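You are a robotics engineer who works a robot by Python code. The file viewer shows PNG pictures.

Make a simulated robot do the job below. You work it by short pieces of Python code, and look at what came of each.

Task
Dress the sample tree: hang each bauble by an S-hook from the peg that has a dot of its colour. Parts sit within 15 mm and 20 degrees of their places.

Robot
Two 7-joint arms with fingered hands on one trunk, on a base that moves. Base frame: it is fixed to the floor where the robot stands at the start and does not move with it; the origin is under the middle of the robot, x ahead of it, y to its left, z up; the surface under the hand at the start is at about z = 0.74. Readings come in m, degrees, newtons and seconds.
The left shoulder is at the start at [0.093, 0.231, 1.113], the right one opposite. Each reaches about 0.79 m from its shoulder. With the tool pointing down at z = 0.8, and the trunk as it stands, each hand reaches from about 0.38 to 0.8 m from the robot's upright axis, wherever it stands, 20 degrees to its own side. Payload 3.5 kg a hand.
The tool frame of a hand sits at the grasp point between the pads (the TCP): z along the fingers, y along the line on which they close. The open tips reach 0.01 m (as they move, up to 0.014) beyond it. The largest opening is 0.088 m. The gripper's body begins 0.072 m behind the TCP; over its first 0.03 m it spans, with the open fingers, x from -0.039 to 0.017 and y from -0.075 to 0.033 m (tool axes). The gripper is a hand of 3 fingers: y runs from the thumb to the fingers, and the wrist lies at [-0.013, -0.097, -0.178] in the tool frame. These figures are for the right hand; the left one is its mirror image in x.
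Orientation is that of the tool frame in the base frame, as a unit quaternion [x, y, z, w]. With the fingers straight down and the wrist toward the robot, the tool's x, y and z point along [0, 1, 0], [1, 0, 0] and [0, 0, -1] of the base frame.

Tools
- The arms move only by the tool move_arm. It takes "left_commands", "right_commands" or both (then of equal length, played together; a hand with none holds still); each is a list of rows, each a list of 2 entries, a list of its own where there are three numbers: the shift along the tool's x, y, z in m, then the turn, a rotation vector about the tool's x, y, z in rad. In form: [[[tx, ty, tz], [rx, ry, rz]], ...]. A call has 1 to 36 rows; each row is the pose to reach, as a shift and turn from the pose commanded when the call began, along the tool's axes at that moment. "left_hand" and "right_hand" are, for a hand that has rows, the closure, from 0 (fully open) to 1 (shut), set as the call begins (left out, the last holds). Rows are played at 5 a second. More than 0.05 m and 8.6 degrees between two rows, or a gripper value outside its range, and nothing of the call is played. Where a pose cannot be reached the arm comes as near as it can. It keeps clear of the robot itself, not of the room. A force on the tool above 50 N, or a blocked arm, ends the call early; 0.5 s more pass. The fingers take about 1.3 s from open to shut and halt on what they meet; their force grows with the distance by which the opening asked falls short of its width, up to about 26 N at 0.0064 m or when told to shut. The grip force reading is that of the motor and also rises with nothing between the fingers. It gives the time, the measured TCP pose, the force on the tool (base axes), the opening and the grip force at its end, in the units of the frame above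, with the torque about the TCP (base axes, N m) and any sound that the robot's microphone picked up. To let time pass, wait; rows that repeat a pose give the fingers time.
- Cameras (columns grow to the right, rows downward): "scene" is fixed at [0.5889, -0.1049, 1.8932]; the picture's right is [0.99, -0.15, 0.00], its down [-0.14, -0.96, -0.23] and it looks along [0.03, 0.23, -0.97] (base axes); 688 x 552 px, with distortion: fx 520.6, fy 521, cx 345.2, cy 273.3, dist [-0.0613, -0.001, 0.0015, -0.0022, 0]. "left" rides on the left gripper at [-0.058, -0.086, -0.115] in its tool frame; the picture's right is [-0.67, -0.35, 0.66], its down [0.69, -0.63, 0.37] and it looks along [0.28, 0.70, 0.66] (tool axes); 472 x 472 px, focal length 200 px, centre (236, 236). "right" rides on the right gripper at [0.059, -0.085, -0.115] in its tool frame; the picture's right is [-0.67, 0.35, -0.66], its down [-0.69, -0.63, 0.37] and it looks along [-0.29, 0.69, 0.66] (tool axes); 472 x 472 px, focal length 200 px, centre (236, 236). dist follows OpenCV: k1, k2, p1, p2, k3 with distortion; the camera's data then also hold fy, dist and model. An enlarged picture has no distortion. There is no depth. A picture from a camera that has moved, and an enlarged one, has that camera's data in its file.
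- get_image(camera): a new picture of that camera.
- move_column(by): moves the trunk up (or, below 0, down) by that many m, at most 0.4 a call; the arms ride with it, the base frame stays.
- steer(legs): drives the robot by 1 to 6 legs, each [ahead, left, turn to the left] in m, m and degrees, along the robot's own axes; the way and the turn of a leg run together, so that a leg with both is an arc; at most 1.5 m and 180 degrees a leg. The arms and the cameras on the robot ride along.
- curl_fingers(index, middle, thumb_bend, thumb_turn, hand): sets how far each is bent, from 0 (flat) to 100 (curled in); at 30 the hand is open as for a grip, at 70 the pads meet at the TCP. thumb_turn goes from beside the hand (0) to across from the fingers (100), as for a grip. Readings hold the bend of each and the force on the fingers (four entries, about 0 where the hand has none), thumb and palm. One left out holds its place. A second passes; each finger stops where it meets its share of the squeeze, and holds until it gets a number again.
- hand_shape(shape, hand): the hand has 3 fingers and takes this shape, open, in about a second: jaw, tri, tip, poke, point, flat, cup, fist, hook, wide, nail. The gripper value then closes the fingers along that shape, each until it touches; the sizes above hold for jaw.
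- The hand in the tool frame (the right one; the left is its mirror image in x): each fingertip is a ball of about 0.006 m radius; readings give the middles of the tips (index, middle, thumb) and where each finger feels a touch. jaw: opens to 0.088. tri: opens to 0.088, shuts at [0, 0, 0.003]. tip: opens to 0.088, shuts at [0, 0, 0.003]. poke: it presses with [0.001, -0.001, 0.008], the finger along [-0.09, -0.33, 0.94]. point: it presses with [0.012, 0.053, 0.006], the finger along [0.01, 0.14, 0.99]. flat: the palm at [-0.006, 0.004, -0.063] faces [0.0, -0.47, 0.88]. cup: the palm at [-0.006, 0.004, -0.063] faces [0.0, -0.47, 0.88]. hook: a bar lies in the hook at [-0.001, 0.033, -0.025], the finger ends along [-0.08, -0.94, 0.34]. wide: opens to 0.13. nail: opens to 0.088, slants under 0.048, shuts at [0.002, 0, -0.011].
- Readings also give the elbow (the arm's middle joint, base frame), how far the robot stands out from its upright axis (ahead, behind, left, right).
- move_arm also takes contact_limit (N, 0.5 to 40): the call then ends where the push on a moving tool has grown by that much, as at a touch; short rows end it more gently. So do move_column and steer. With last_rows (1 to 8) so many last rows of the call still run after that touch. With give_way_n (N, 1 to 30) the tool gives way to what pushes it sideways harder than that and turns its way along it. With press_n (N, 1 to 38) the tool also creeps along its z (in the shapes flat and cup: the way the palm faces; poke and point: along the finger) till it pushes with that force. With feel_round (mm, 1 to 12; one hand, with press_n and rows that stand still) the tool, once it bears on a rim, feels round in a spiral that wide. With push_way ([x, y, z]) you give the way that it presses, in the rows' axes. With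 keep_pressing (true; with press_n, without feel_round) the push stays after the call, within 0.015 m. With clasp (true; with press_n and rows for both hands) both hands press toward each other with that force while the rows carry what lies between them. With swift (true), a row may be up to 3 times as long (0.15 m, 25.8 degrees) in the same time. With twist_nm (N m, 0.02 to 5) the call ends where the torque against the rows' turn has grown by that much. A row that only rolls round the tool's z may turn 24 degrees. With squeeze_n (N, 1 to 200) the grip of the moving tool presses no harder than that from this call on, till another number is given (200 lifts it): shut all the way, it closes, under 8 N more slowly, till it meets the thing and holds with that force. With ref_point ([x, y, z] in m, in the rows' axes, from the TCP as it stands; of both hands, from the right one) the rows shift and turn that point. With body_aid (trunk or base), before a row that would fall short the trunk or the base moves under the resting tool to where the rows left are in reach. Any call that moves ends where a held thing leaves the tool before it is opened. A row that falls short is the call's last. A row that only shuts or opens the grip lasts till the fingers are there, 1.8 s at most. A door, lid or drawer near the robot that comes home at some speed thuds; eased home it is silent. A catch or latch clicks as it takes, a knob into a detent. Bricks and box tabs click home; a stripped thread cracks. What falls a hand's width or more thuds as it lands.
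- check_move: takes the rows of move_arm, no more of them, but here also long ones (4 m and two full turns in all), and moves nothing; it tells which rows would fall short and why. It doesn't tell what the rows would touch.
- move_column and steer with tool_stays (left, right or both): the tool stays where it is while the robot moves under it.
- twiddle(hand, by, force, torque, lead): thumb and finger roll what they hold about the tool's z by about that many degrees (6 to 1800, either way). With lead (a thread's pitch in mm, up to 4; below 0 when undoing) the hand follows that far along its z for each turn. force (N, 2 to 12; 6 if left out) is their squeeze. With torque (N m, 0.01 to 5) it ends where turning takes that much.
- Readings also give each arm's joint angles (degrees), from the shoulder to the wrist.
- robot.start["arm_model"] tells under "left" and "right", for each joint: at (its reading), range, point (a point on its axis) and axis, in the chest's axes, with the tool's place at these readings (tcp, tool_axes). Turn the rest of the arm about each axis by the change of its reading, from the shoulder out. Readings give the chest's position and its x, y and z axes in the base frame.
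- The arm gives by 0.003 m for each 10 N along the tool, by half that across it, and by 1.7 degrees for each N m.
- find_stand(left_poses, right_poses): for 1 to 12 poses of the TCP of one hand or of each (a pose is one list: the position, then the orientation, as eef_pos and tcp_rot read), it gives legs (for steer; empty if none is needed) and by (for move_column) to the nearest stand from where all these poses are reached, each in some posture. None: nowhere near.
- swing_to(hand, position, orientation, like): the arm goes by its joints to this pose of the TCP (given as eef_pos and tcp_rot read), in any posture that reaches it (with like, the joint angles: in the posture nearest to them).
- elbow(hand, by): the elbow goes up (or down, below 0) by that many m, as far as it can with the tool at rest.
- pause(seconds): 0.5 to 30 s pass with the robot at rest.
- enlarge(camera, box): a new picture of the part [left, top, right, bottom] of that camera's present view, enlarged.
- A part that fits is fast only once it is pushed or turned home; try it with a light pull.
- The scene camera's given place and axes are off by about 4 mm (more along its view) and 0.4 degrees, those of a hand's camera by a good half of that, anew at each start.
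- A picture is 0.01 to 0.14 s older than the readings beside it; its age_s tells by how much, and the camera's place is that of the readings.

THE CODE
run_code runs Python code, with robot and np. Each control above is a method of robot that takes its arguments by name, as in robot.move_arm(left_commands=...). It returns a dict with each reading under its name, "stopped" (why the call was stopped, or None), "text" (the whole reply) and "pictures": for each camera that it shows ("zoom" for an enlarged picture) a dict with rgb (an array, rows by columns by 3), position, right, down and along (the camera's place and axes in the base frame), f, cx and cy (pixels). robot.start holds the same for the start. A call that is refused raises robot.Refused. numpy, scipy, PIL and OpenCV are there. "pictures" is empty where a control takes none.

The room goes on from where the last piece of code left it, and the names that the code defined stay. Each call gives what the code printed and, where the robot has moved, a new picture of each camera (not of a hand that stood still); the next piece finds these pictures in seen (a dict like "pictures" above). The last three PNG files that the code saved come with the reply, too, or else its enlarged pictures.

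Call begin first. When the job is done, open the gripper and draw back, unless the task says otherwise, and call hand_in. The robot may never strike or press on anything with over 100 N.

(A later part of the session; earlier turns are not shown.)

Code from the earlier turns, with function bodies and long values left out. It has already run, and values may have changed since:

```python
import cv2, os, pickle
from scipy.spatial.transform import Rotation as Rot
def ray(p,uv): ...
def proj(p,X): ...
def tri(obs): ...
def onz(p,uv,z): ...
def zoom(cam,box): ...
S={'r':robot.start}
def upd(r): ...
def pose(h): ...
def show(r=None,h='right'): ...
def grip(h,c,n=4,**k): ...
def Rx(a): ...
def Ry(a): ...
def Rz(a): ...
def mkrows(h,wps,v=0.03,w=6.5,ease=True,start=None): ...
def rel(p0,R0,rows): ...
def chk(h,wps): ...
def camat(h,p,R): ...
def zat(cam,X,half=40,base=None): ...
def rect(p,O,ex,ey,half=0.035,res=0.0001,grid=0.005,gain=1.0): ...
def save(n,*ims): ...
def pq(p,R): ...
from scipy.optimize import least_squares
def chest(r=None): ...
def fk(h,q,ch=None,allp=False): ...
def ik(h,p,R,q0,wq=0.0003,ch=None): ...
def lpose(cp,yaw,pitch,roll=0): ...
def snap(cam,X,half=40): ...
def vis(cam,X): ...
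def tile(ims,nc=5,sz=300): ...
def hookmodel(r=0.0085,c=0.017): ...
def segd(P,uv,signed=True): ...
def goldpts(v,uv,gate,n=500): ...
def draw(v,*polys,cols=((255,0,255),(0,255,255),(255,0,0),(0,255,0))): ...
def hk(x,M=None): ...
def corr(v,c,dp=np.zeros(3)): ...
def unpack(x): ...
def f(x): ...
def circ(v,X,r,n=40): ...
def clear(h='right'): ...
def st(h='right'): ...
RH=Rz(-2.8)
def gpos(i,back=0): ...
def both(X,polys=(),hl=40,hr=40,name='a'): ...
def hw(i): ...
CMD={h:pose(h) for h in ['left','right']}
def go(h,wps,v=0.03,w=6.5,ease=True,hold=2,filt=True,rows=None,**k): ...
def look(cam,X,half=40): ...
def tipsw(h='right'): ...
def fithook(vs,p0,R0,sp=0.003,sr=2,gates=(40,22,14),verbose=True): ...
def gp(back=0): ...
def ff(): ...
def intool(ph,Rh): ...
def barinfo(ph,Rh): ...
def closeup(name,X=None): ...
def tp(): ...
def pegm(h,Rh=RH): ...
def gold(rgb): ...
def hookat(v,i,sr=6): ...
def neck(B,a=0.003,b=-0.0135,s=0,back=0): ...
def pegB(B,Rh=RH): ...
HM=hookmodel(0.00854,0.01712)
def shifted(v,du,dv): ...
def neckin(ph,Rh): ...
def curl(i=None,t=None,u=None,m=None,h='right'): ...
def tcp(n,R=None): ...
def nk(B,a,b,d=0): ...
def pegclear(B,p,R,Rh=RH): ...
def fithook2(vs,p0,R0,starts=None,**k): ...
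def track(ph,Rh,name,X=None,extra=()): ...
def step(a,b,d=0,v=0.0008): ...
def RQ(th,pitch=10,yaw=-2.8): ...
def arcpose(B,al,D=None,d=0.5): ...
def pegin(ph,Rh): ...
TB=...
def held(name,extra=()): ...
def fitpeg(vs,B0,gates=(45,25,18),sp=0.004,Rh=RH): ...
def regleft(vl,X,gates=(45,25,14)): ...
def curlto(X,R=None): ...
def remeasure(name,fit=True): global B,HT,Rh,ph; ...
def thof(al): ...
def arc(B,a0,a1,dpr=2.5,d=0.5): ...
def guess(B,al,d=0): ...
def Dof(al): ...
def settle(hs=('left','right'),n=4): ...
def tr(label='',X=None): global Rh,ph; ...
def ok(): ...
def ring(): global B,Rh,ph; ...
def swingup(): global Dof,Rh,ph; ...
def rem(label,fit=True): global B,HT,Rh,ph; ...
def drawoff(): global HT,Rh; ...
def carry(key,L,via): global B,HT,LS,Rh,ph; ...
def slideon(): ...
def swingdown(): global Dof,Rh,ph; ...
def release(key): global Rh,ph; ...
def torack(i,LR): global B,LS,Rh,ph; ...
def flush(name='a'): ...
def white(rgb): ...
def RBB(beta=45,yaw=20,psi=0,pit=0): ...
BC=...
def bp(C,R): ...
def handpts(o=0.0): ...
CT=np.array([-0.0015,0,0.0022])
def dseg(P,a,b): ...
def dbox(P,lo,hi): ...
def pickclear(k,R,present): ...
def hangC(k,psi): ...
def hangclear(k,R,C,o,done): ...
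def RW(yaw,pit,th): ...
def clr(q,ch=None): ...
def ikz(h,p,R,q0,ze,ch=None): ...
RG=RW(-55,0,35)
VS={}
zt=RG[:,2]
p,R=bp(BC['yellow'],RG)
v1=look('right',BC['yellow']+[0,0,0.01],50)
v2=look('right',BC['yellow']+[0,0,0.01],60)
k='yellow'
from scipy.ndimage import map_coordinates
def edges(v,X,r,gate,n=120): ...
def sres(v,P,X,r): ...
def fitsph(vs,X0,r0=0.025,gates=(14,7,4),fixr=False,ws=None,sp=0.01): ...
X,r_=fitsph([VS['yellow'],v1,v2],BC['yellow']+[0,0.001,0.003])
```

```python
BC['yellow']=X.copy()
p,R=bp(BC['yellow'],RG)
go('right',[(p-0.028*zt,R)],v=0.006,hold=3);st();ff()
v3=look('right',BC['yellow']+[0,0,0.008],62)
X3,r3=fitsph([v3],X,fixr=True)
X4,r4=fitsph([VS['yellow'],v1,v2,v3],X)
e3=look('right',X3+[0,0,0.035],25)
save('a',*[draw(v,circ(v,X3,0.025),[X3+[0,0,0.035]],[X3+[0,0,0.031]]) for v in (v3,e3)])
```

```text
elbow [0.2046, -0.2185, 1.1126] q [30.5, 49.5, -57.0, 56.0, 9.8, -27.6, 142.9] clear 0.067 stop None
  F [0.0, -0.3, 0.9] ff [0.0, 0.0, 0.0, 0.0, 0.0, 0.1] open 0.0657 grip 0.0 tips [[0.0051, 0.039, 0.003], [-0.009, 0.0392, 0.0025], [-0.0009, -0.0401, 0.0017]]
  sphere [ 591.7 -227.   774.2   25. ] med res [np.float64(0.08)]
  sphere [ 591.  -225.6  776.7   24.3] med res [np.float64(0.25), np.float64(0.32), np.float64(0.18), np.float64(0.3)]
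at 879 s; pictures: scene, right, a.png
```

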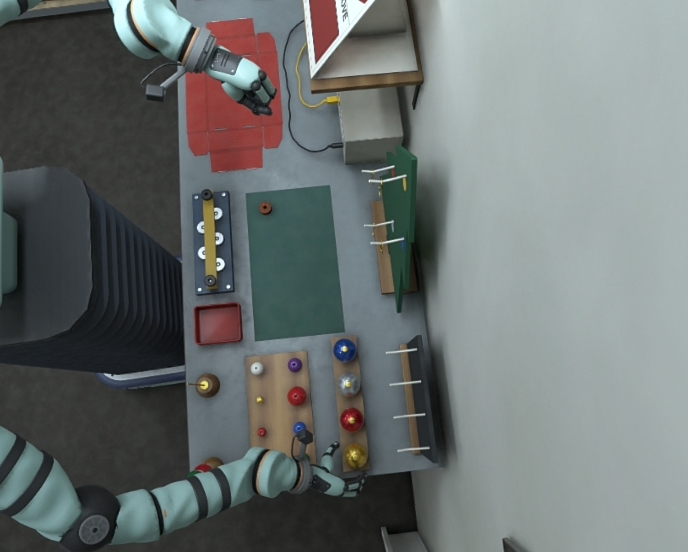

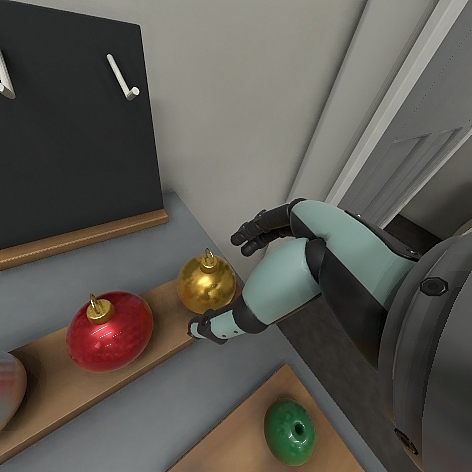

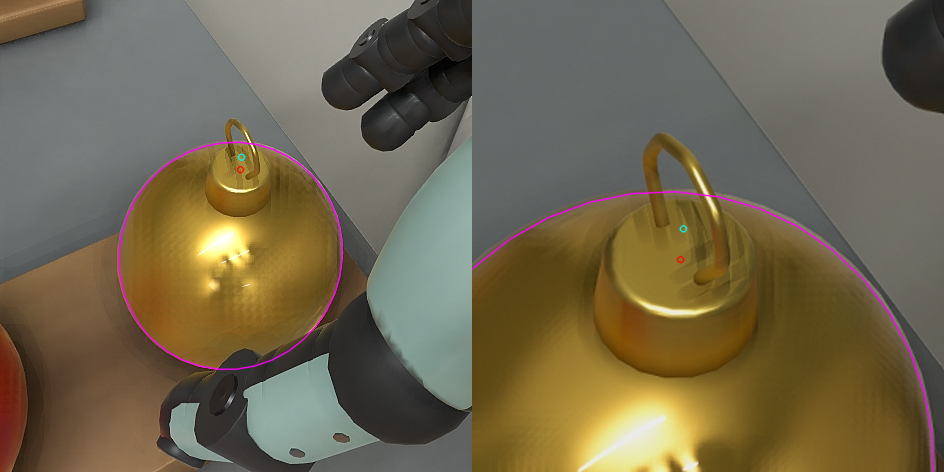

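```python
P=np.array([(663,225),(655,190),(650,160),(655,142),(665,140),(685,153),(700,175),(712,205),(719,240),(719,268),(705,276)],float)-[472,0]
def ringpts(C,B,h,rr,n=48):
    t=np.linspace(0,2*np.pi,n);return C+np.stack([rr*np.cos(t),0*t,h+rr*np.sin(t)],1)@B.T
def cappts(C,B,h,rr,n=48):
    t=np.linspace(0,2*np.pi,n);return C+np.stack([rr*np.cos(t),rr*np.sin(t),h+0*t],1)@B.T
PC=np.array([(606,262),(614,290),(640,307),(680,314),(720,305),(745,284),(753,255),(740,222),(700,200),(660,199),(622,222)],float)-[472,0]
def f(x):
    B=RH@Rx(x[4])@Ry(x[5])
    return np.r_[segd(P,proj(e3,ringpts(X3,B,x[0]/1e3,x[1]/1e3))),segd(PC,proj(e3,cappts(X3,B,x[2]/1e3,x[3]/1e3))),x[4:6]*1.0]
s=least_squares(f,[38,6,32,6.5,0,0],loss='soft_l1',f_scale=2);print(s.x.round(2),np.std(s.fun).round(2))
x=s.x;B=RH@Rx(x[4])@Ry(x[5])
es=look('scene',X3+[0,0,0.03],10)
save('a',*[draw(v,ringpts(X3,B,x[0]/1e3,x[1]/1e3),cappts(X3,B,x[2]/1e3,x[3]/1e3)) for v in (e3,v2,es)])
```

```text
[36.8   5.68 30.87  5.88  0.51  0.86] 1.44
at 879 s; pictures: a.png
```

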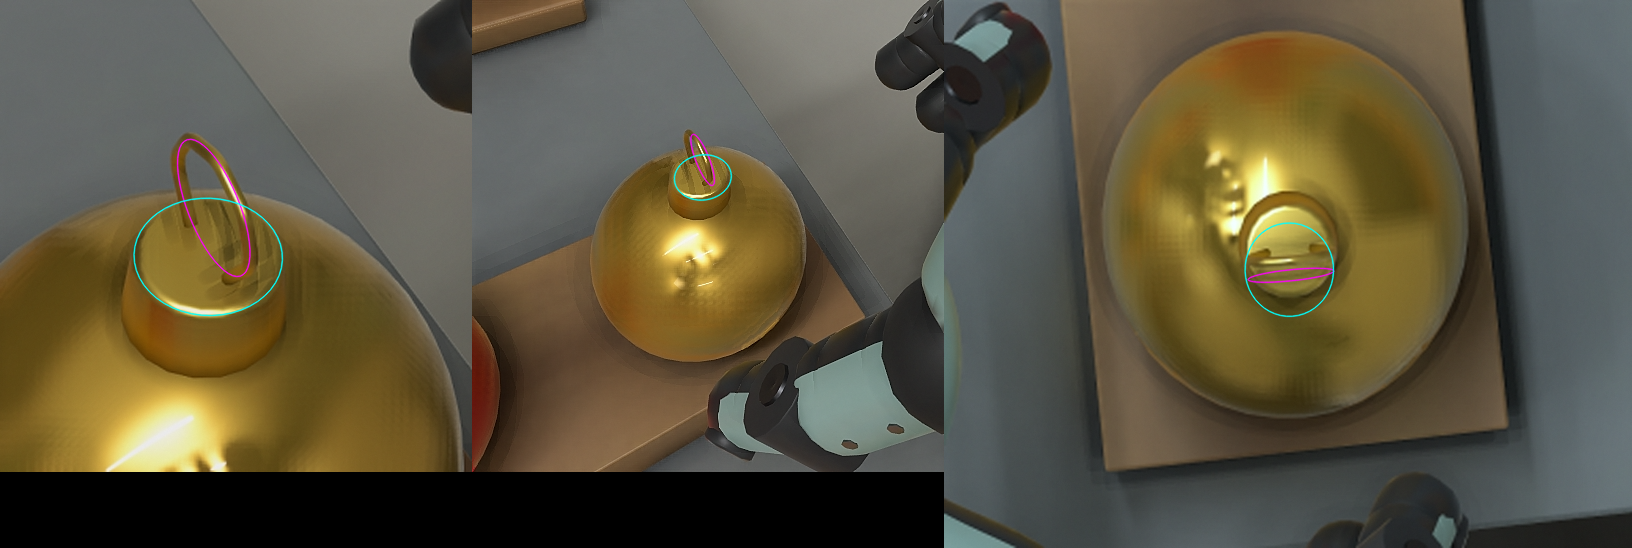

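```python
Xs,rs=fitsph([es],X+[0,0.001,0],gates=(14,7,4),sp=0.002)
for k in ['red','blue']: fitsph([VS[k]],BC[k]+[0,0.001,0.005],sp=0.002)
Xg=np.array([0.5918,-0.2265,0.7745])
p,R=bp(Xg,RG)
go('right',[(p,R)],v=0.004,hold=3,contact_limit=3);st();ff()
v4=look('right',Xg+[0,0,0.008],68)
X4,r4=fitsph([v4],Xg,fixr=True)
es2=look('scene',Xg,24)
tips=tipsw() if False else None
T=np.array(S['r']['right_fingertips'])@CMD['right'][1].T+CMD['right'][0]
save('a',*[draw(v,circ(v,X4,0.025),*[circ(v,t,0.006) for t in T]) for v in (v4,es2)])
```

```text
sphere [ 592.6 -224.9  773.4   25. ] med res [np.float64(0.03)]
  sphere [ 595.8 -152.8  773.    24.9] med res [np.float64(0.08)]
  sphere [602.1  -8.3 773.   24.8] med res [np.float64(0.1)]
  elbow [0.2181, -0.1888, 1.0975] q [32.5, 42.3, -55.8, 44.1, 4.1, -21.7, 142.3] clear 0.059 stop None
  F [-0.9, -0.3, 0.1] ff [0.1, 0.0, 0.1, 0.0, 0.0, 0.0] open 0.0657 grip 0.1 tips [[0.0051, 0.039, 0.003], [-0.009, 0.0392, 0.0025], [-0.0009, -0.0401, 0.0017]]
  sphere [ 592.3 -227.   774.2   25. ] med res [np.float64(0.08)]
at 882 s; pictures: scene, right, a.png
```

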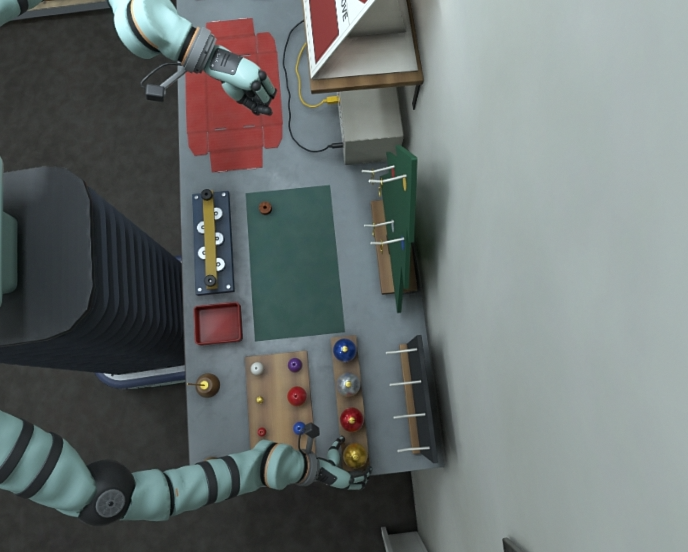

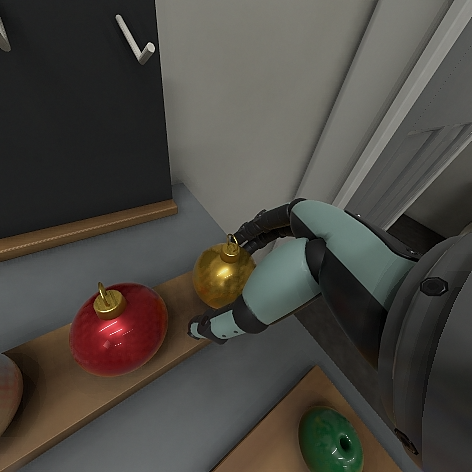

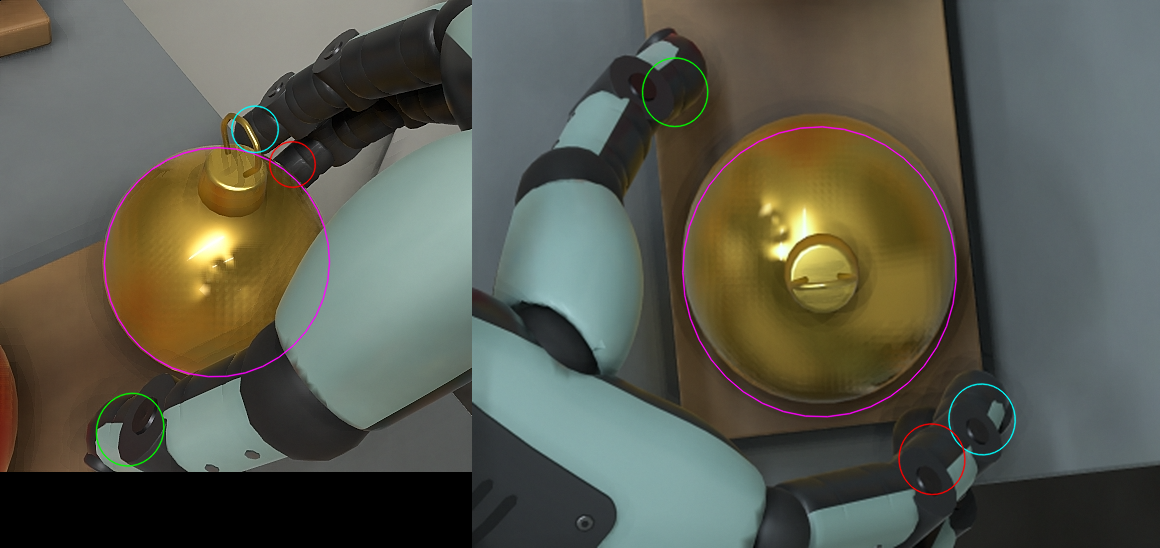

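```python
p,R=bp(X4+0.0006*zt,RG)
go('right',[(p,R)],v=0.004,hold=3,right_hand=0.37,squeeze_n=5);ff()
go('right',None,rows=[CMD['right']]*6,filt=False,right_hand=1.0,squeeze_n=3);ff()
def intoolS(X0=None,show=None):
    p,R=CMD['right'];X0=p+R@CT if X0 is None else X0
    v=look('right',X0+R@np.array([0.004,0,-0.006]),68)
    X,_=fitsph([v],X0,fixr=True)
    c=R.T@(X-p);print('  in tool',(c*1000).round(1),'t',S['r']['clock'])
    return X,c,v
X5,c5,v5=intoolS()
go('right',None,rows=[CMD['right']]*8,filt=False);ff()
X6,c6,v6=intoolS()
save('a',*[draw(v,circ(v,X,0.025),ringpts(X,RH,0.0365,0.0057),cappts(X,RH,0.031,0.006)) for v,X in ((v5,X5),(v6,X6))])
```

```text
F [0.5, 0.1, 0.2] ff [0.0, 0.0, 0.0, 0.1, 0.0, 0.0] open 0.0549 grip 0.1 tips [[0.0053, 0.0335, 0.0029], [-0.009, 0.0327, 0.0034], [-0.0004, -0.034, 0.0029]]
   >> right_touch: [[0.0039, 0.025, 0.0024], [-0.0084, 0.0239, 0.003], [-0.0006, -0.0252, 0.003]]
  F [0.2, -1.2, 0.3] ff [1.5, 1.4, 0.1, 0.0, 2.5, 0.1] open 0.0464 grip 2.9 tips [[0.0046, 0.029, 0.0033], [-0.009, 0.0288, 0.0031], [-0.0002, -0.0294, 0.003]]
  sphere [ 592.5 -226.2  773.9   25. ] med res [np.float64(0.13)]
  in tool [-1.3 -0.4  2.1] t 884.9
   >> right_touch: [[0.0048, 0.0249, 0.0031], [-0.0081, 0.0242, 0.0033], [-0.0002, -0.0249, 0.0036]]
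  F [-0.2, -0.7, 0.1] ff [1.5, 1.3, 0.0, 0.0, 2.6, 0.1] open 0.0464 grip 3.1 tips [[0.0046, 0.029, 0.0033], [-0.009, 0.0288, 0.0031], [-0.0002, -0.0294, 0.003]]
  sphere [ 592.5 -226.2  773.9   25. ] med res [np.float64(0.11)]
  in tool [-1.3 -0.4  2.1] t 887.0
at 887 s; pictures: scene, right, a.png
```

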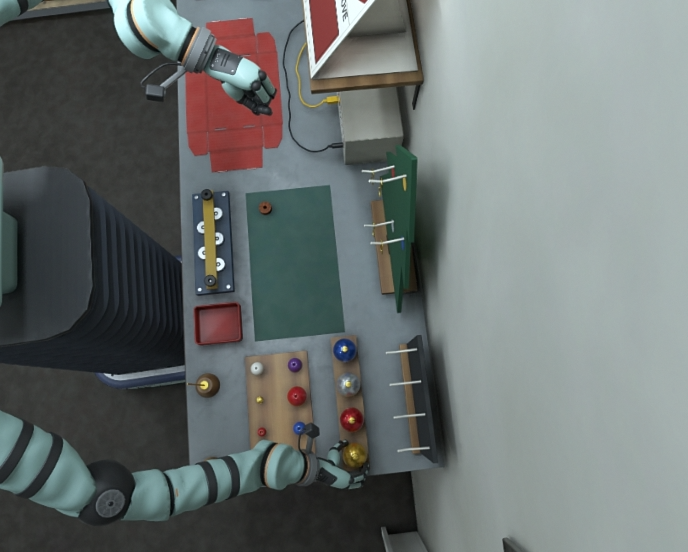

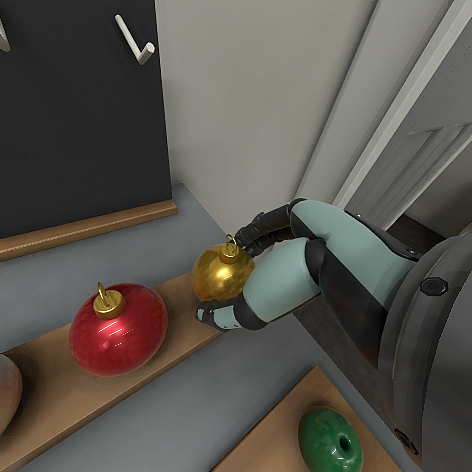

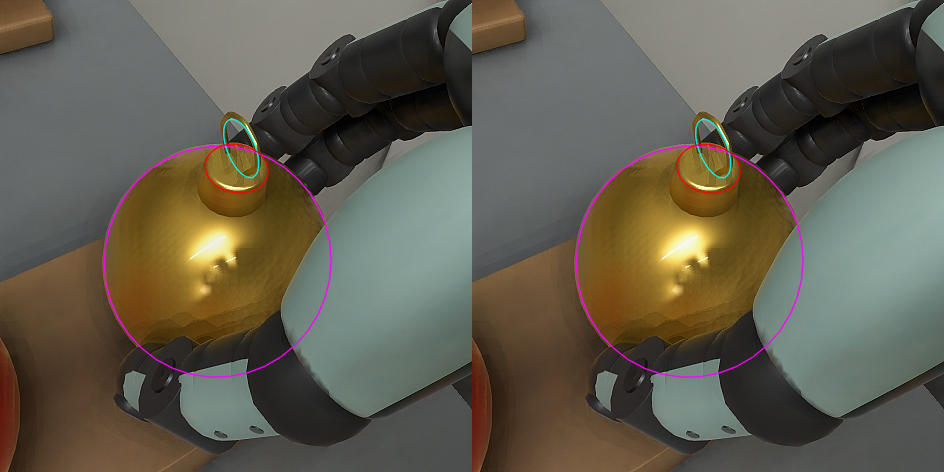

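```python
p,R=CMD['right']
go('right',[(p+[0,0,0.004],R)],v=0.002,hold=2);ff()
X5,c5,v5=intoolS()
upd(robot.pause(seconds=10));ff()
X6,c6,v6=intoolS()
save('a',*[draw(v,circ(v,X,0.025),ringpts(X,RH,0.0365,0.0057),cappts(X,RH,0.031,0.006)) for v,X in ((v5,X5),(v6,X6))])
```

```text
>> right_touch: [[0.0041, 0.0249, 0.003], [-0.0083, 0.0243, 0.0026], [0.0004, -0.0251, 0.0033]]
  F [0.6, -0.7, 0.1] ff [1.4, 1.2, 0.0, 0.1, 2.6, 0.0] open 0.0464 grip 3.2 tips [[0.0046, 0.029, 0.0033], [-0.009, 0.0288, 0.0031], [-0.0002, -0.0294, 0.003]]
  sphere [ 592.2 -226.   777.9   25. ] med res [np.float64(0.13)]
  in tool [-1.3 -0.7  2. ] t 888.3
  F [1.0, -0.6, 0.4] ff [1.4, 1.2, 0.0, 0.1, 2.6, 0.0] open 0.0464 grip 3.5 tips [[0.0046, 0.029, 0.0033], [-0.009, 0.0288, 0.0031], [-0.0002, -0.0294, 0.003]]
  sphere [ 592.4 -226.1  777.8   25. ] med res [np.float64(0.13)]
  in tool [-1.3 -0.5  2.2] t 898.3
at 898 s; pictures: scene, right, a.png
```

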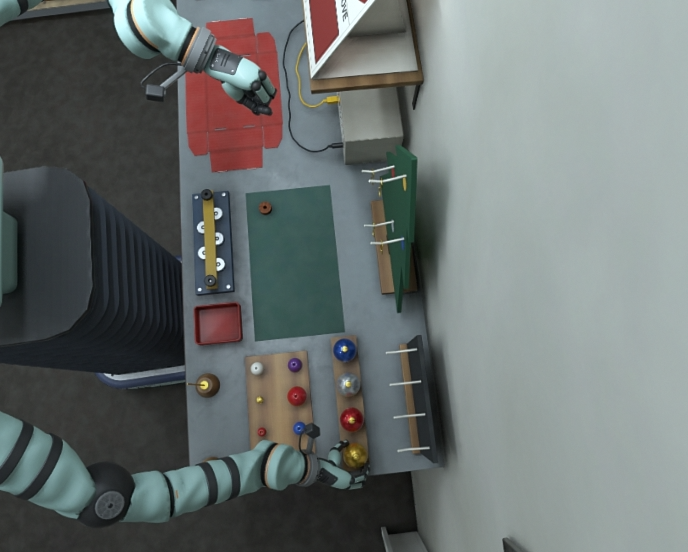

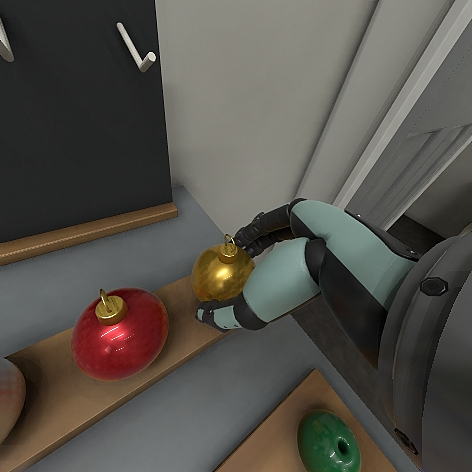

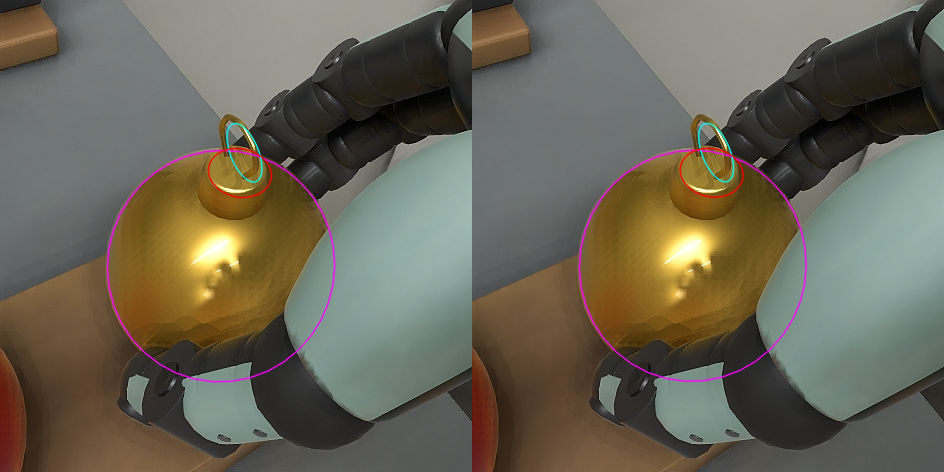

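```python
print((HM*1000).round(1)[:,1:].tolist())
EH=0.0365;ER=0.0057
def hangC(k,psi):
    s=psi/40;E=TB[k]+RH@np.array([0,0.010*s,-0.0524+0.018*s]);return E-RH@Rx(psi)@[0,0,EH]
def Rps(psi,R=None): return RH@Rx(psi)@RH.T@(RG if R is None else R)
def vis(k,cp):
    out=[]
    for psi in (0,20,40):
        C=hangC(k,psi);R=Rps(psi);P,r=handpts(0);W=C+(P-CT)@R.T;E=C+RH@Rx(psi)@[0,0,EH]
        out.append(min((dseg(W,E,np.array(cp))-r).min(),(dseg(C[None],E,np.array(cp))-0.025).min()))
    return (np.array(out)*1000).round()
for cp in [(0.46,0.35,1.15),(0.46,0.40,1.15),(0.46,0.40,1.08),(0.46,0.35,1.05),(0.48,0.42,1.12),(0.46,0.3,1.02),(0.46,0.45,1.12),(0.5,0.4,1.05)]:
    print(cp,vis('yellow',cp))
done=[]
for k in ['yellow','red','silver','blue']:
    for psi in (0,20,40): print(k,psi,{a:round(b*1000) for a,b in hangclear(k,Rps(psi),hangC(k,psi),5 if psi==0 else 0,done).items()})
    done.append(k)
```

```text
[[-8.5, 17.1], [-6.0, 23.2], [-0.0, 25.7], [6.0, 23.2], [8.5, 17.1], [7.4, 12.9], [-7.4, -12.9], [-8.5, -17.1], [-6.0, -23.2], [0.0, -25.7], [6.0, -23.2], [8.5, -17.1]]
(0.46, 0.35, 1.15) [ 2. -2. -7.]
(0.46, 0.4, 1.15) [ 6.  1. -5.]
(0.46, 0.4, 1.08) [ 1. -5. -4.]
(0.46, 0.35, 1.05) [-6. -6.  2.]
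(0.48, 0.42, 1.12) [ 7.  1. -7.]
(0.46, 0.3, 1.02) [-4.  3.  9.]
(0.46, 0.45, 1.12) [ 7.  1. -6.]
(0.5, 0.4, 1.05) [ 1. -7.  0.]
yellow 0 {'board': 6, 'table': 288, 'peg': 21, 'bb': 1000}
yellow 20 {'board': 8, 'table': 289, 'peg': 19, 'bb': 1000}
yellow 40 {'board': 8, 'table': 297, 'peg': 11, 'bb': 1000}
red 0 {'board': 6, 'table': 174, 'peg': 20, 'bb': 18}
red 20 {'board': 8, 'table': 176, 'peg': 19, 'bb': 21}
red 40 {'board': 8, 'table': 184, 'peg': 11, 'bb': 25}
silver 0 {'board': 6, 'table': 68, 'peg': 21, 'bb': 27}
silver 20 {'board': 8, 'table': 70, 'peg': 19, 'bb': 47}
silver 40 {'board': 8, 'table': 77, 'peg': 11, 'bb': 29}
blue 0 {'board': 6, 'table': 176, 'peg': 21, 'bb': 21}
blue 20 {'board': 8, 'table': 177, 'peg': 19, 'bb': 42}
blue 40 {'board': 8, 'table': 185, 'peg': 11, 'bb': 33}
at 898 s; pictures: none, as the robot has not moved
```

```python
CB=c6.copy()
def bpc(C,R): return np.array(C)-R@CB,R
p,R=CMD['right']
print(chk('right',[(p+[-0.01,0,0.08],R),bpc((0.57,0.02,0.98),RG),bpc((0.60,0.21,1.04),RG)]))
go('right',[(p+[-0.003,0,0.03],R)],v=0.008,hold=0);
go('right',[bpc((0.57,-0.15,0.9),RG)],v=0.02,hold=0);st()
go('right',[bpc((0.58,0.05,1.0),RG)],v=0.025,hold=0);st()
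go('right',[bpc((0.60,0.20,1.04),RG)],v=0.02);st();ff()
X6,c6,v6=intoolS()
```

```text
every row is in reach
right fingertips at the last pose, as now bent (base frame): [[0.62, 0.189, 1.044], [0.611, 0.183, 1.036], [0.585, 0.237, 1.041]]
   >> right_touch: [[0.0039, 0.0244, 0.0033], [-0.0074, 0.0244, 0.0032], [0.0003, -0.0247, 0.003]]
   >> right_touch: [[0.0036, 0.0258, 0.0033], [-0.0078, 0.0238, 0.0035], [-0.0003, -0.0251, 0.003]]
  elbow [0.1886, -0.2575, 1.1551] q [30.3, 59.6, -53.4, 90.9, 25.3, -58.9, 148.5] clear 0.143 stop None
   >> right_touch: [[0.0032, 0.0249, 0.0028], [-0.007, 0.0238, 0.0029], [-0.0001, -0.0253, 0.0036]]
  elbow [0.2455, -0.1442, 1.0909] q [36.3, 32.2, -40.4, 103.3, 35.4, -106.6, 152.0] clear 0.155 stop None
   >> right_touch: [[0.0042, 0.0249, 0.0036], [-0.0078, 0.024, 0.0032], [0.0005, -0.0249, 0.0027]]
  elbow [0.288, -0.0009, 1.0927] q [47.6, 6.0, -38.7, 86.2, 28.7, -118.2, 154.3] clear 0.156 stop None
  F [0.0, -0.2, 0.5] ff [1.5, 1.2, 0.0, 0.0, 2.4, 0.0] open 0.0464 grip 2.8 tips [[0.0046, 0.029, 0.0033], [-0.009, 0.0288, 0.0031], [-0.0002, -0.0294, 0.003]]
  sphere [ 599.9  200.2 1040.1   25. ] med res [np.float64(0.1)]
  in tool [-1.2 -0.5  2.2] t 908.9
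at 909 s; pictures: scene, right, 824_zoom.png
```

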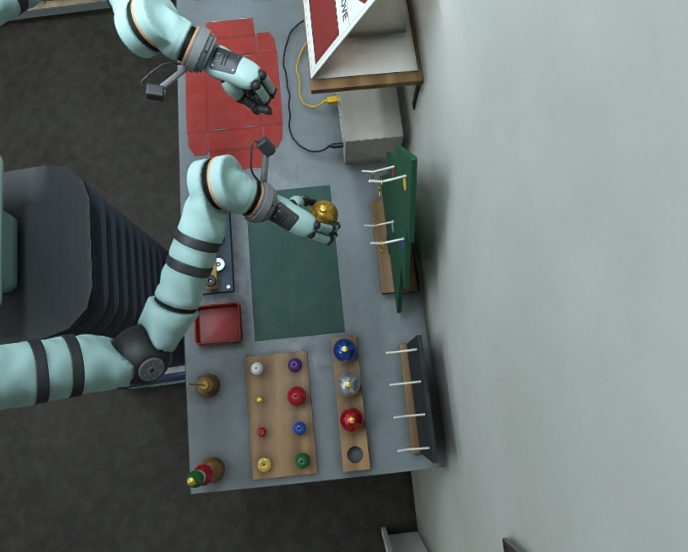

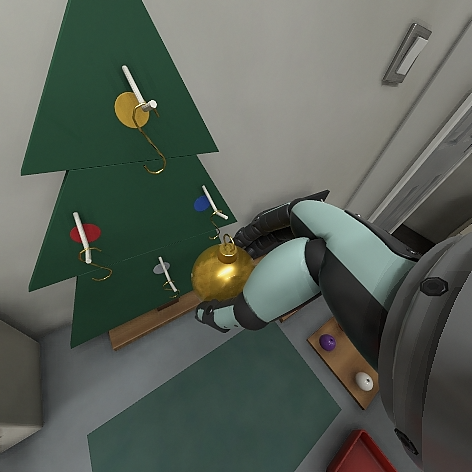

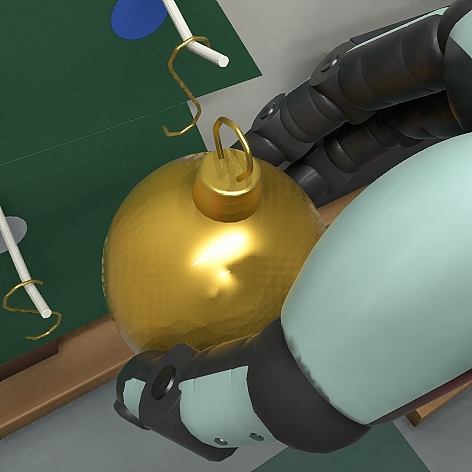

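```python
k='yellow'
def hook0(k): return TB[k]+[0,0,-0.0227],RH.copy()
hp,hR=hook0(k)
h1=look('right',hp,45)
go('right',[bpc((0.63,0.245,1.06),Rps(40))],v=0.012,w=4);st()
h2=look('right',hp,50)
print(chk('left',[lpose([0.45,0.33,1.04],-26,28)]))
go('left',[lpose([0.44,0.36,1.10],-26,28),lpose([0.45,0.32,1.04],-26,28)],v=0.02,w=5)
print(S['r']['left_elbow'],S['r']['left_joint angles'])
hl=look('left',hp-[0,0,0.01],32)
hp1,hR1,sc=fithook2([h1,h2],hp,hR);print(hp1*1000,np.degrees(Rot.from_matrix(RH.T@hR1).as_rotvec()),sc)
W=HM@hR1.T+hp1
save('a',*[draw(v,W) for v in (h1,h2,hl)])
```

```text
>> right_touch: [[0.0044, 0.0245, 0.0036], [-0.0084, 0.0238, 0.0034], [0.0008, -0.025, 0.0033]]
  elbow [0.2817, -0.0181, 1.0863] q [44.9, 8.6, -31.5, 85.8, 32.2, -84.5, 158.3] clear 0.146 stop None
every row is in reach
left fingertips at the last pose, as now bent (base frame): [[0.565, 0.332, 1.02], [0.571, 0.344, 1.018], [0.59, 0.308, 1.0]]
off by [-2.9993 -1.3757  2.3644] [0.3781 0.2614 0.3172]
   >> right_touch: [[0.004, 0.0252, 0.0028], [-0.0076, 0.0243, 0.003], [0.0004, -0.0246, 0.0034]]
[0.241, 0.6048, 1.0963] [35.9, 37.2, -45.9, 96.8, 23.5, -43.1, 53.5]
[ 694.2657  210.3724 1104.1845] [-2.1733 -1.1569 -1.1201] 5.744967646046051
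at 916 s; pictures: scene, right, left, a.png
```

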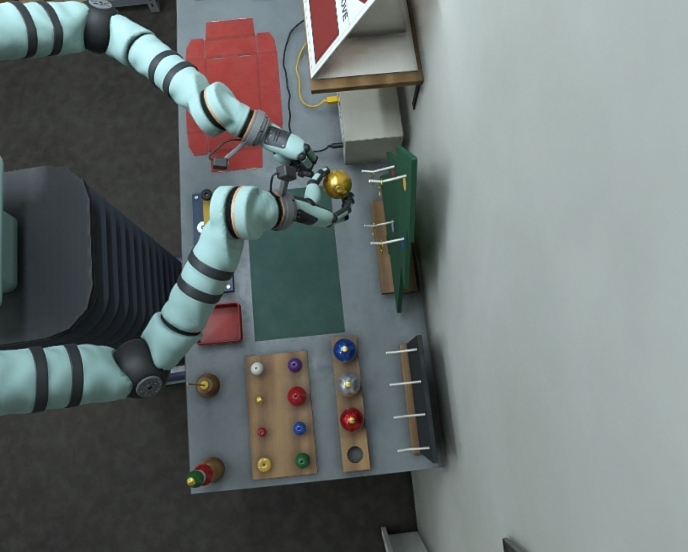

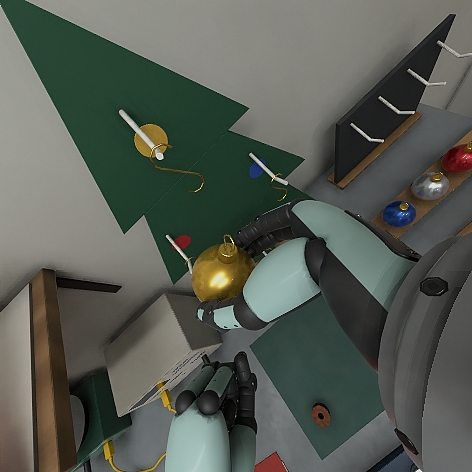

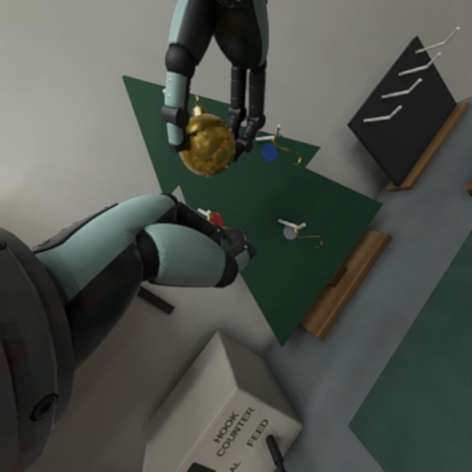

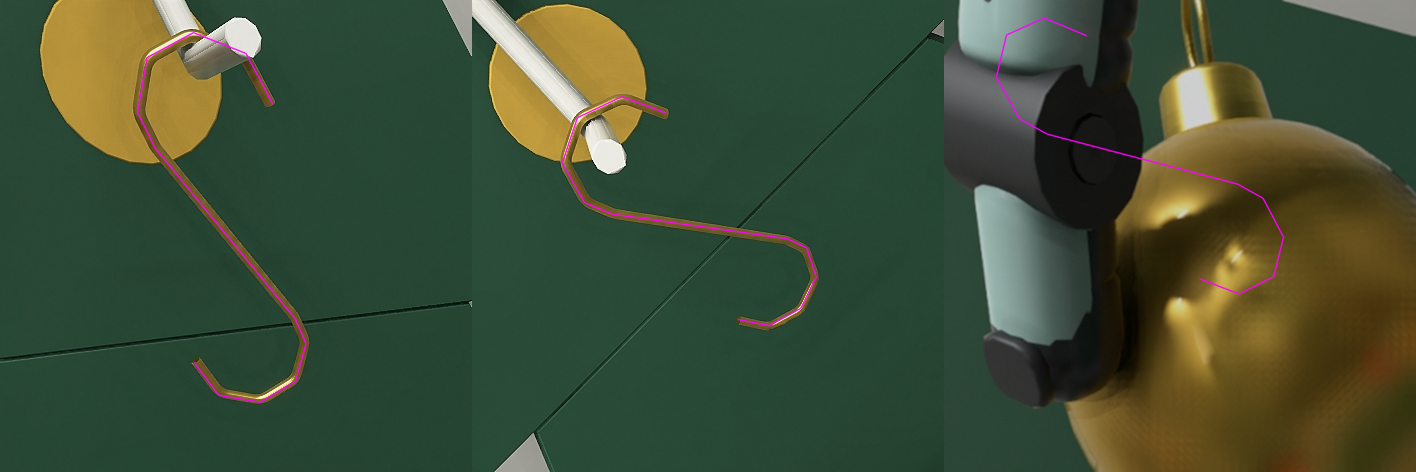

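```python
X6,c6,v6=intoolS();CB=c6.copy()
BT=RG.T@RH
def baub(p=None,R=None):
    if p is None: p,R=CMD['right']
    return p+R@CB,R@BT
def bdraw(C,B): return [ringpts(C,B,EH,ER),cappts(C,B,0.031,0.0062),cappts(C,B,0.0242,0.0066)]
C,B=baub()
er=look('right',C+B@[0,0,0.033],20);el=look('left',C+B@[0,0,0.02],40)
Xl,_=fitsph([el],C,fixr=True,gates=(25,12,5));print((Xl-C)*1000)
save('a',draw(er,*bdraw(C,B)),draw(el,circ(el,Xl,0.025),*bdraw(Xl,B)))
save('b',er['rgb'],el['rgb'])
```

```text
sphere [ 629.9  244.8 1060.3   25. ] med res [np.float64(0.12)]
  in tool [-1.2 -0.5  2.1] t 916.2
  sphere [ 628.9  246.9 1062.3   25. ] med res [np.float64(0.07)]
[-1.0137  2.1312  2.077 ]
at 916 s; pictures: a.png, b.png
```

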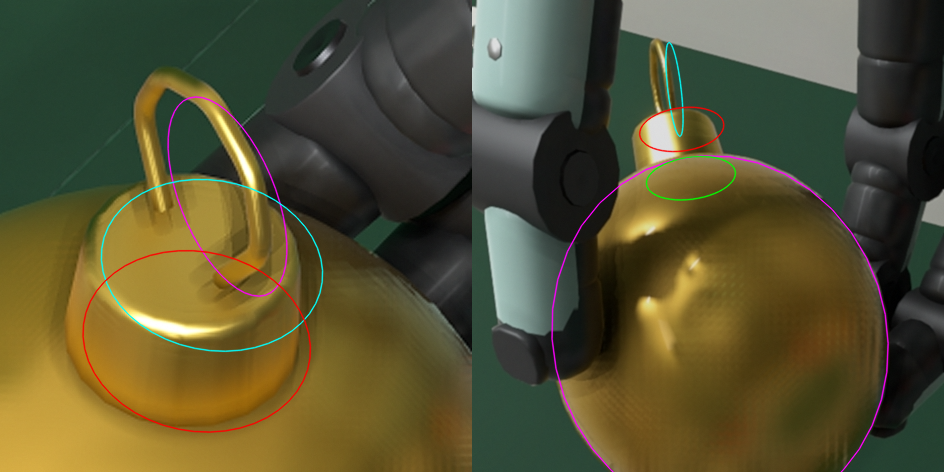

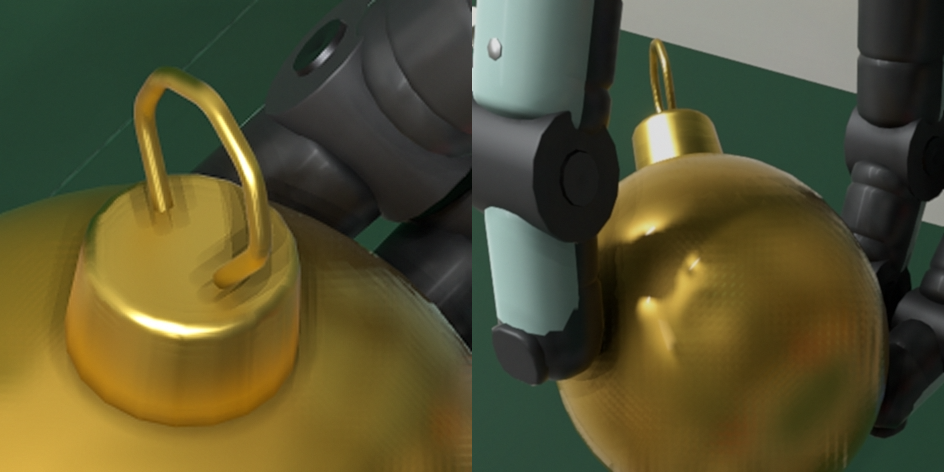

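```python
Pr=np.array([(162,205),(152,165),(145,115),(152,88),(165,76),(195,88),(225,125),(247,170),(257,220),(256,260),(228,277)],float)
Pc=np.array([(67,330),(80,378),(120,412),(175,425),(230,419),(275,392),(298,350)],float)
Pl=np.array([(659,108),(654,85),(652,55),(657,40),(664,50),(670,80),(673,108)],float)-[472,0]
def f(x):
    B2=B@Rot.from_rotvec(np.radians(x[:3])).as_matrix()
    return np.r_[segd(Pr,proj(er,ringpts(C,B2,x[3]/1e3,x[4]/1e3))),segd(Pc,proj(er,cappts(C,B2,0.0242,x[5]/1e3))),2*segd(Pl,proj(el,ringpts(Xl,B2,x[3]/1e3,x[4]/1e3))),x[:3]*0.1]
s=least_squares(f,[-3,0,0,36.5,5.7,6.5],loss='soft_l1',f_scale=3);print(s.x.round(2),np.std(s.fun).round(2))
B2=B@Rot.from_rotvec(np.radians(s.x[:3])).as_matrix();EH,ER=s.x[3]/1e3,s.x[4]/1e3
BT=CMD['right'][1].T@B2
save('a',draw(er,*bdraw(C,B2)),draw(el,circ(el,Xl,0.025),*bdraw(Xl,B2)))
```

```text
[-1.79  1.53  0.02 37.63  5.71  6.58] 2.22
at 916 s; pictures: a.png
```

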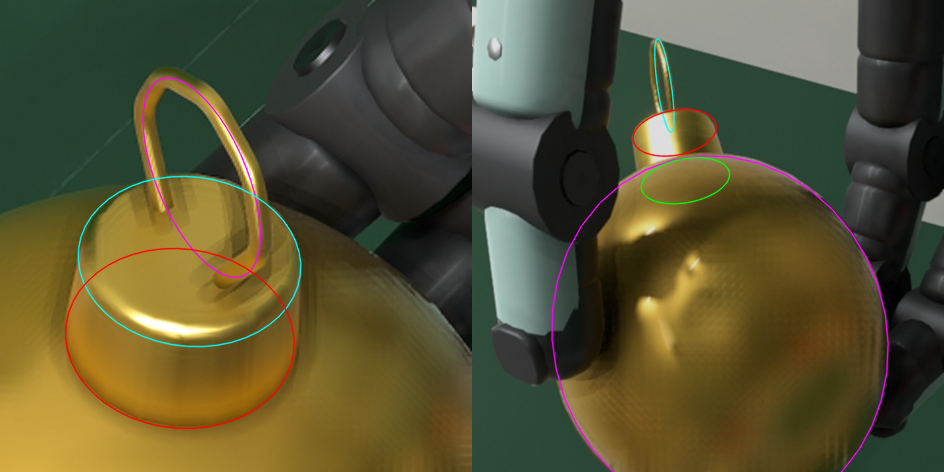

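```python
EH=0.0375;ER=0.0058
def eyepose(E,psi,pitch=0):
    B=RH@Rx(psi)@Ry(pitch);R=B@BT.T;C=np.array(E)-B@[0,0,EH];return bpc(C,R)
def hk(y,z,x=0): return hp1+hR1@np.array([0,y,z])/1000+RH@[x/1000,0,0]
def show(name='a',hl_=26,hr=32,ls=(0,0)):
    C,B=baub();E=C+B@[0,0,EH];W=HM@hR1.T+hp1;M=(E+hk(3,-20))/2
    vr=look('right',M,hr);vl=shifted(look('left',M,hl_),*ls)
    save(name,draw(vr,W,ringpts(C,B,EH,ER)),vr['rgb'],draw(vl,W,ringpts(C,B,EH,ER)),vl['rgb']);return vr,vl
E0=(8.5+6*0.77,-17.1+6*0.64)
go('right',[eyepose(hk(*E0,-22),40)],v=0.008,w=3,hold=3);st();ff()
h3=look('right',hp1,50)
hp1,hR1,sc=fithook2([h1,h2,h3],hp1,hR1,starts=[(0,0,0)]);print(hp1*1000,np.degrees(Rot.from_matrix(RH.T@hR1).as_rotvec()),sc)
vr,vl=show()
```

```text
>> right_touch: [[0.0041, 0.0248, 0.0039], [-0.0077, 0.0237, 0.0036], [-0.0004, -0.0246, 0.0033]]
  elbow [0.305, -0.0073, 1.112] q [51.4, 8.1, -31.5, 72.7, 31.0, -73.1, 155.4] clear 0.173 stop None
  F [0.7, -0.9, -0.6] ff [1.4, 1.1, 0.1, 0.0, 2.4, 0.1] open 0.0464 grip 3.4 tips [[0.0046, 0.029, 0.0033], [-0.009, 0.0288, 0.0031], [-0.0002, -0.0294, 0.003]]
[ 695.0976  209.9077 1103.564 ] [-1.9293 -0.8762  0.4804] 11.924134150947307
at 919 s; pictures: scene, right, a.png
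```

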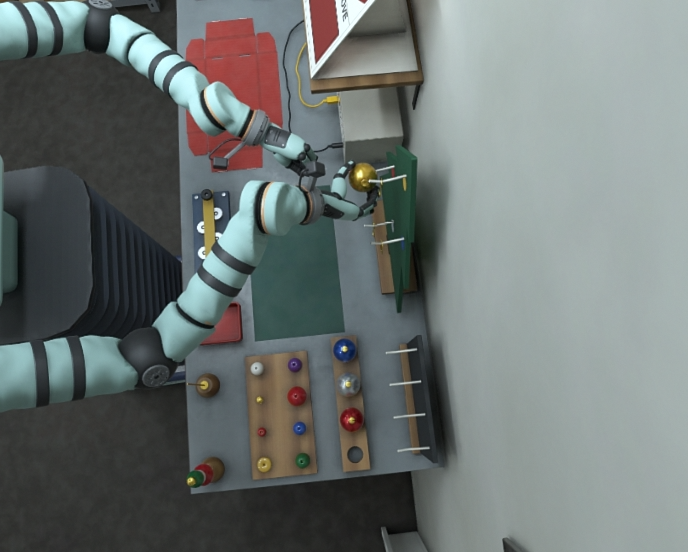

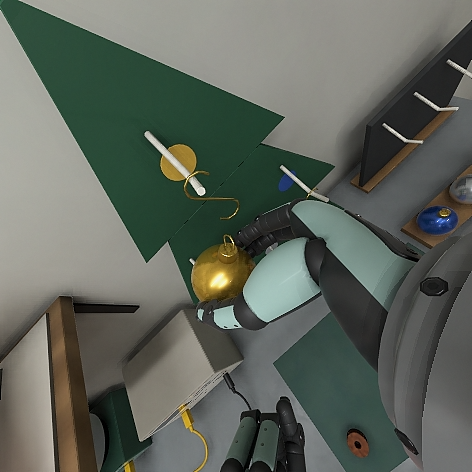

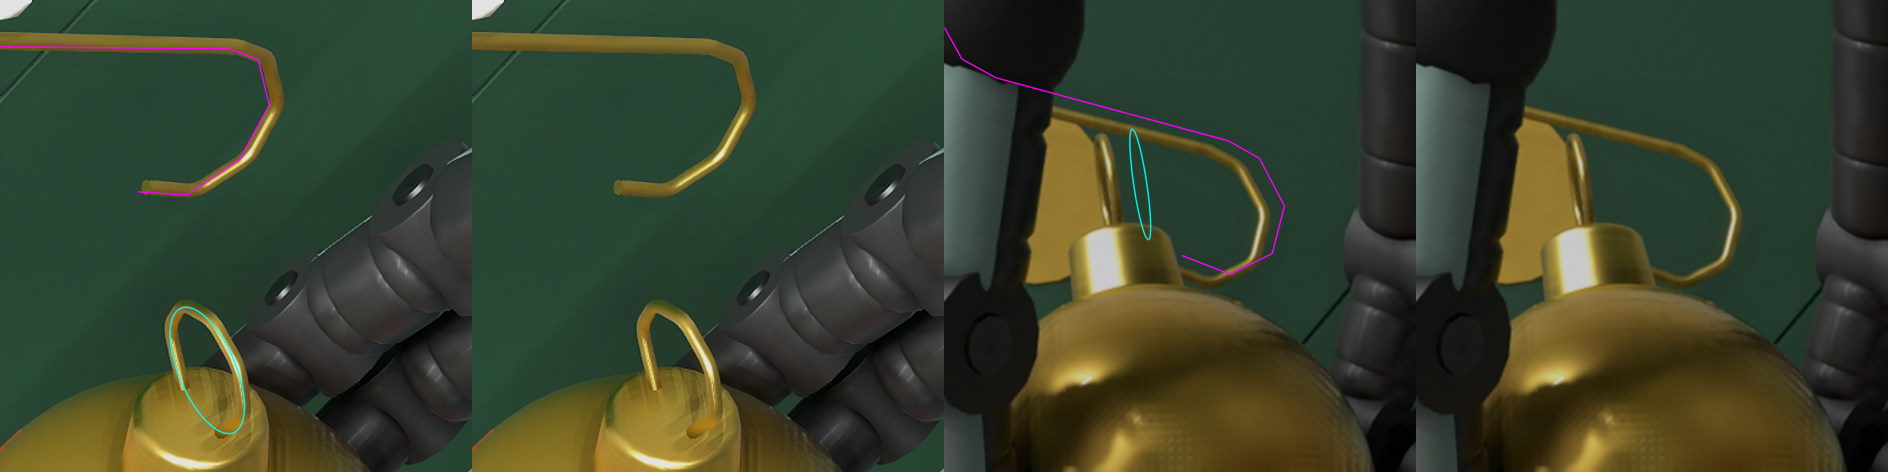

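```python
def regS(gates=(45,25,12,5)):
    # pixel shift of left zoom (half 26) from the sphere outline, as a 3D shift of the left camera
    C,B=baub();v=look('left',C+B@[0,0,0.012],42)
    Xl,_=fitsph([v],C,fixr=True,gates=(25,12,5));return C-Xl
def lookL(X,half,d):
    v=look('left',X,half);v=dict(v);v['position']=v['position']+d;return v
def show(name='a',hl_=26,hr=30,fit=True,sp=0.002,sr=2):
    global hp1,hR1,DL
    X,c,_=intoolS()
    DL=regS();C,B=baub();E=C+B@[0,0,EH];M=(E+hk(3,-20))/2
    vr=look('right',M,hr);vl=lookL(M-DL*0,hl_,DL)
    if fit:
        hr_=look('right',hp1,50)
        hp1,hR1=fithook([hr_,vr,vl],hp1,hR1,sp=sp,sr=sr,gates=(25,16,12))
    W=HM@hR1.T+hp1
    e=hR1.T@(E-hp1)*1000;print('  DL',(DL*1000).round(1),'hook',(hp1*1000).round(1),np.degrees(Rot.from_matrix(RH.T@hR1).as_rotvec()).round(1),'eye in hook frame',e.round(1))
    save(name,draw(vr,W,ringpts(C,B,EH,ER)),vr['rgb'],draw(vl,W,ringpts(C,B,EH,ER)),vl['rgb']);return vr,vl
vr,vl=show('a')
go('right',[eyepose(hk(*E0,-8),40)],v=0.004,w=3,hold=3)
vr,vl=show('b')
```

```text
sphere [ 674.4  248.4 1061.9   25. ] med res [np.float64(0.09)]
  in tool [-1.2 -0.6  2.1] t 918.7
  sphere [ 673.9  251.7 1063.8   25. ] med res [np.float64(0.12)]
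  fit d [ 1.  -0.6 -1.3] rot [-0.2  1.5 -0.9] n [400, 400, 400] rms 3.9
  DL [ 0.5 -3.4 -2. ] hook [ 696.1  209.3 1102.3] [-2.2  0.6 -0.4] eye in hook frame [-23.5  14.1 -11.5]
   >> right_touch: [[0.0042, 0.0248, 0.0035], [-0.0085, 0.0242, 0.0033], [0.0003, -0.0247, 0.0032]]
  sphere [ 689.9  246.4 1059.7   25. ] med res [np.float64(0.12)]
  in tool [-1.2 -0.5  2.3] t 920.6
  sphere [ 689.2  248.7 1061.6   25. ] med res [np.float64(0.11)]
  fit d [-0.3  1.2  0.4] rot [-0.  -0.1  0.9] n [400, 400, 400] rms 4.2
  DL [ 0.6 -2.4 -1.7] hook [ 695.8  210.4 1102.7] [-2.3  0.5  0.4] eye in hook frame [ -7.5  12.  -13.7]
at 921 s; pictures: scene, right, a.png, b.png
```

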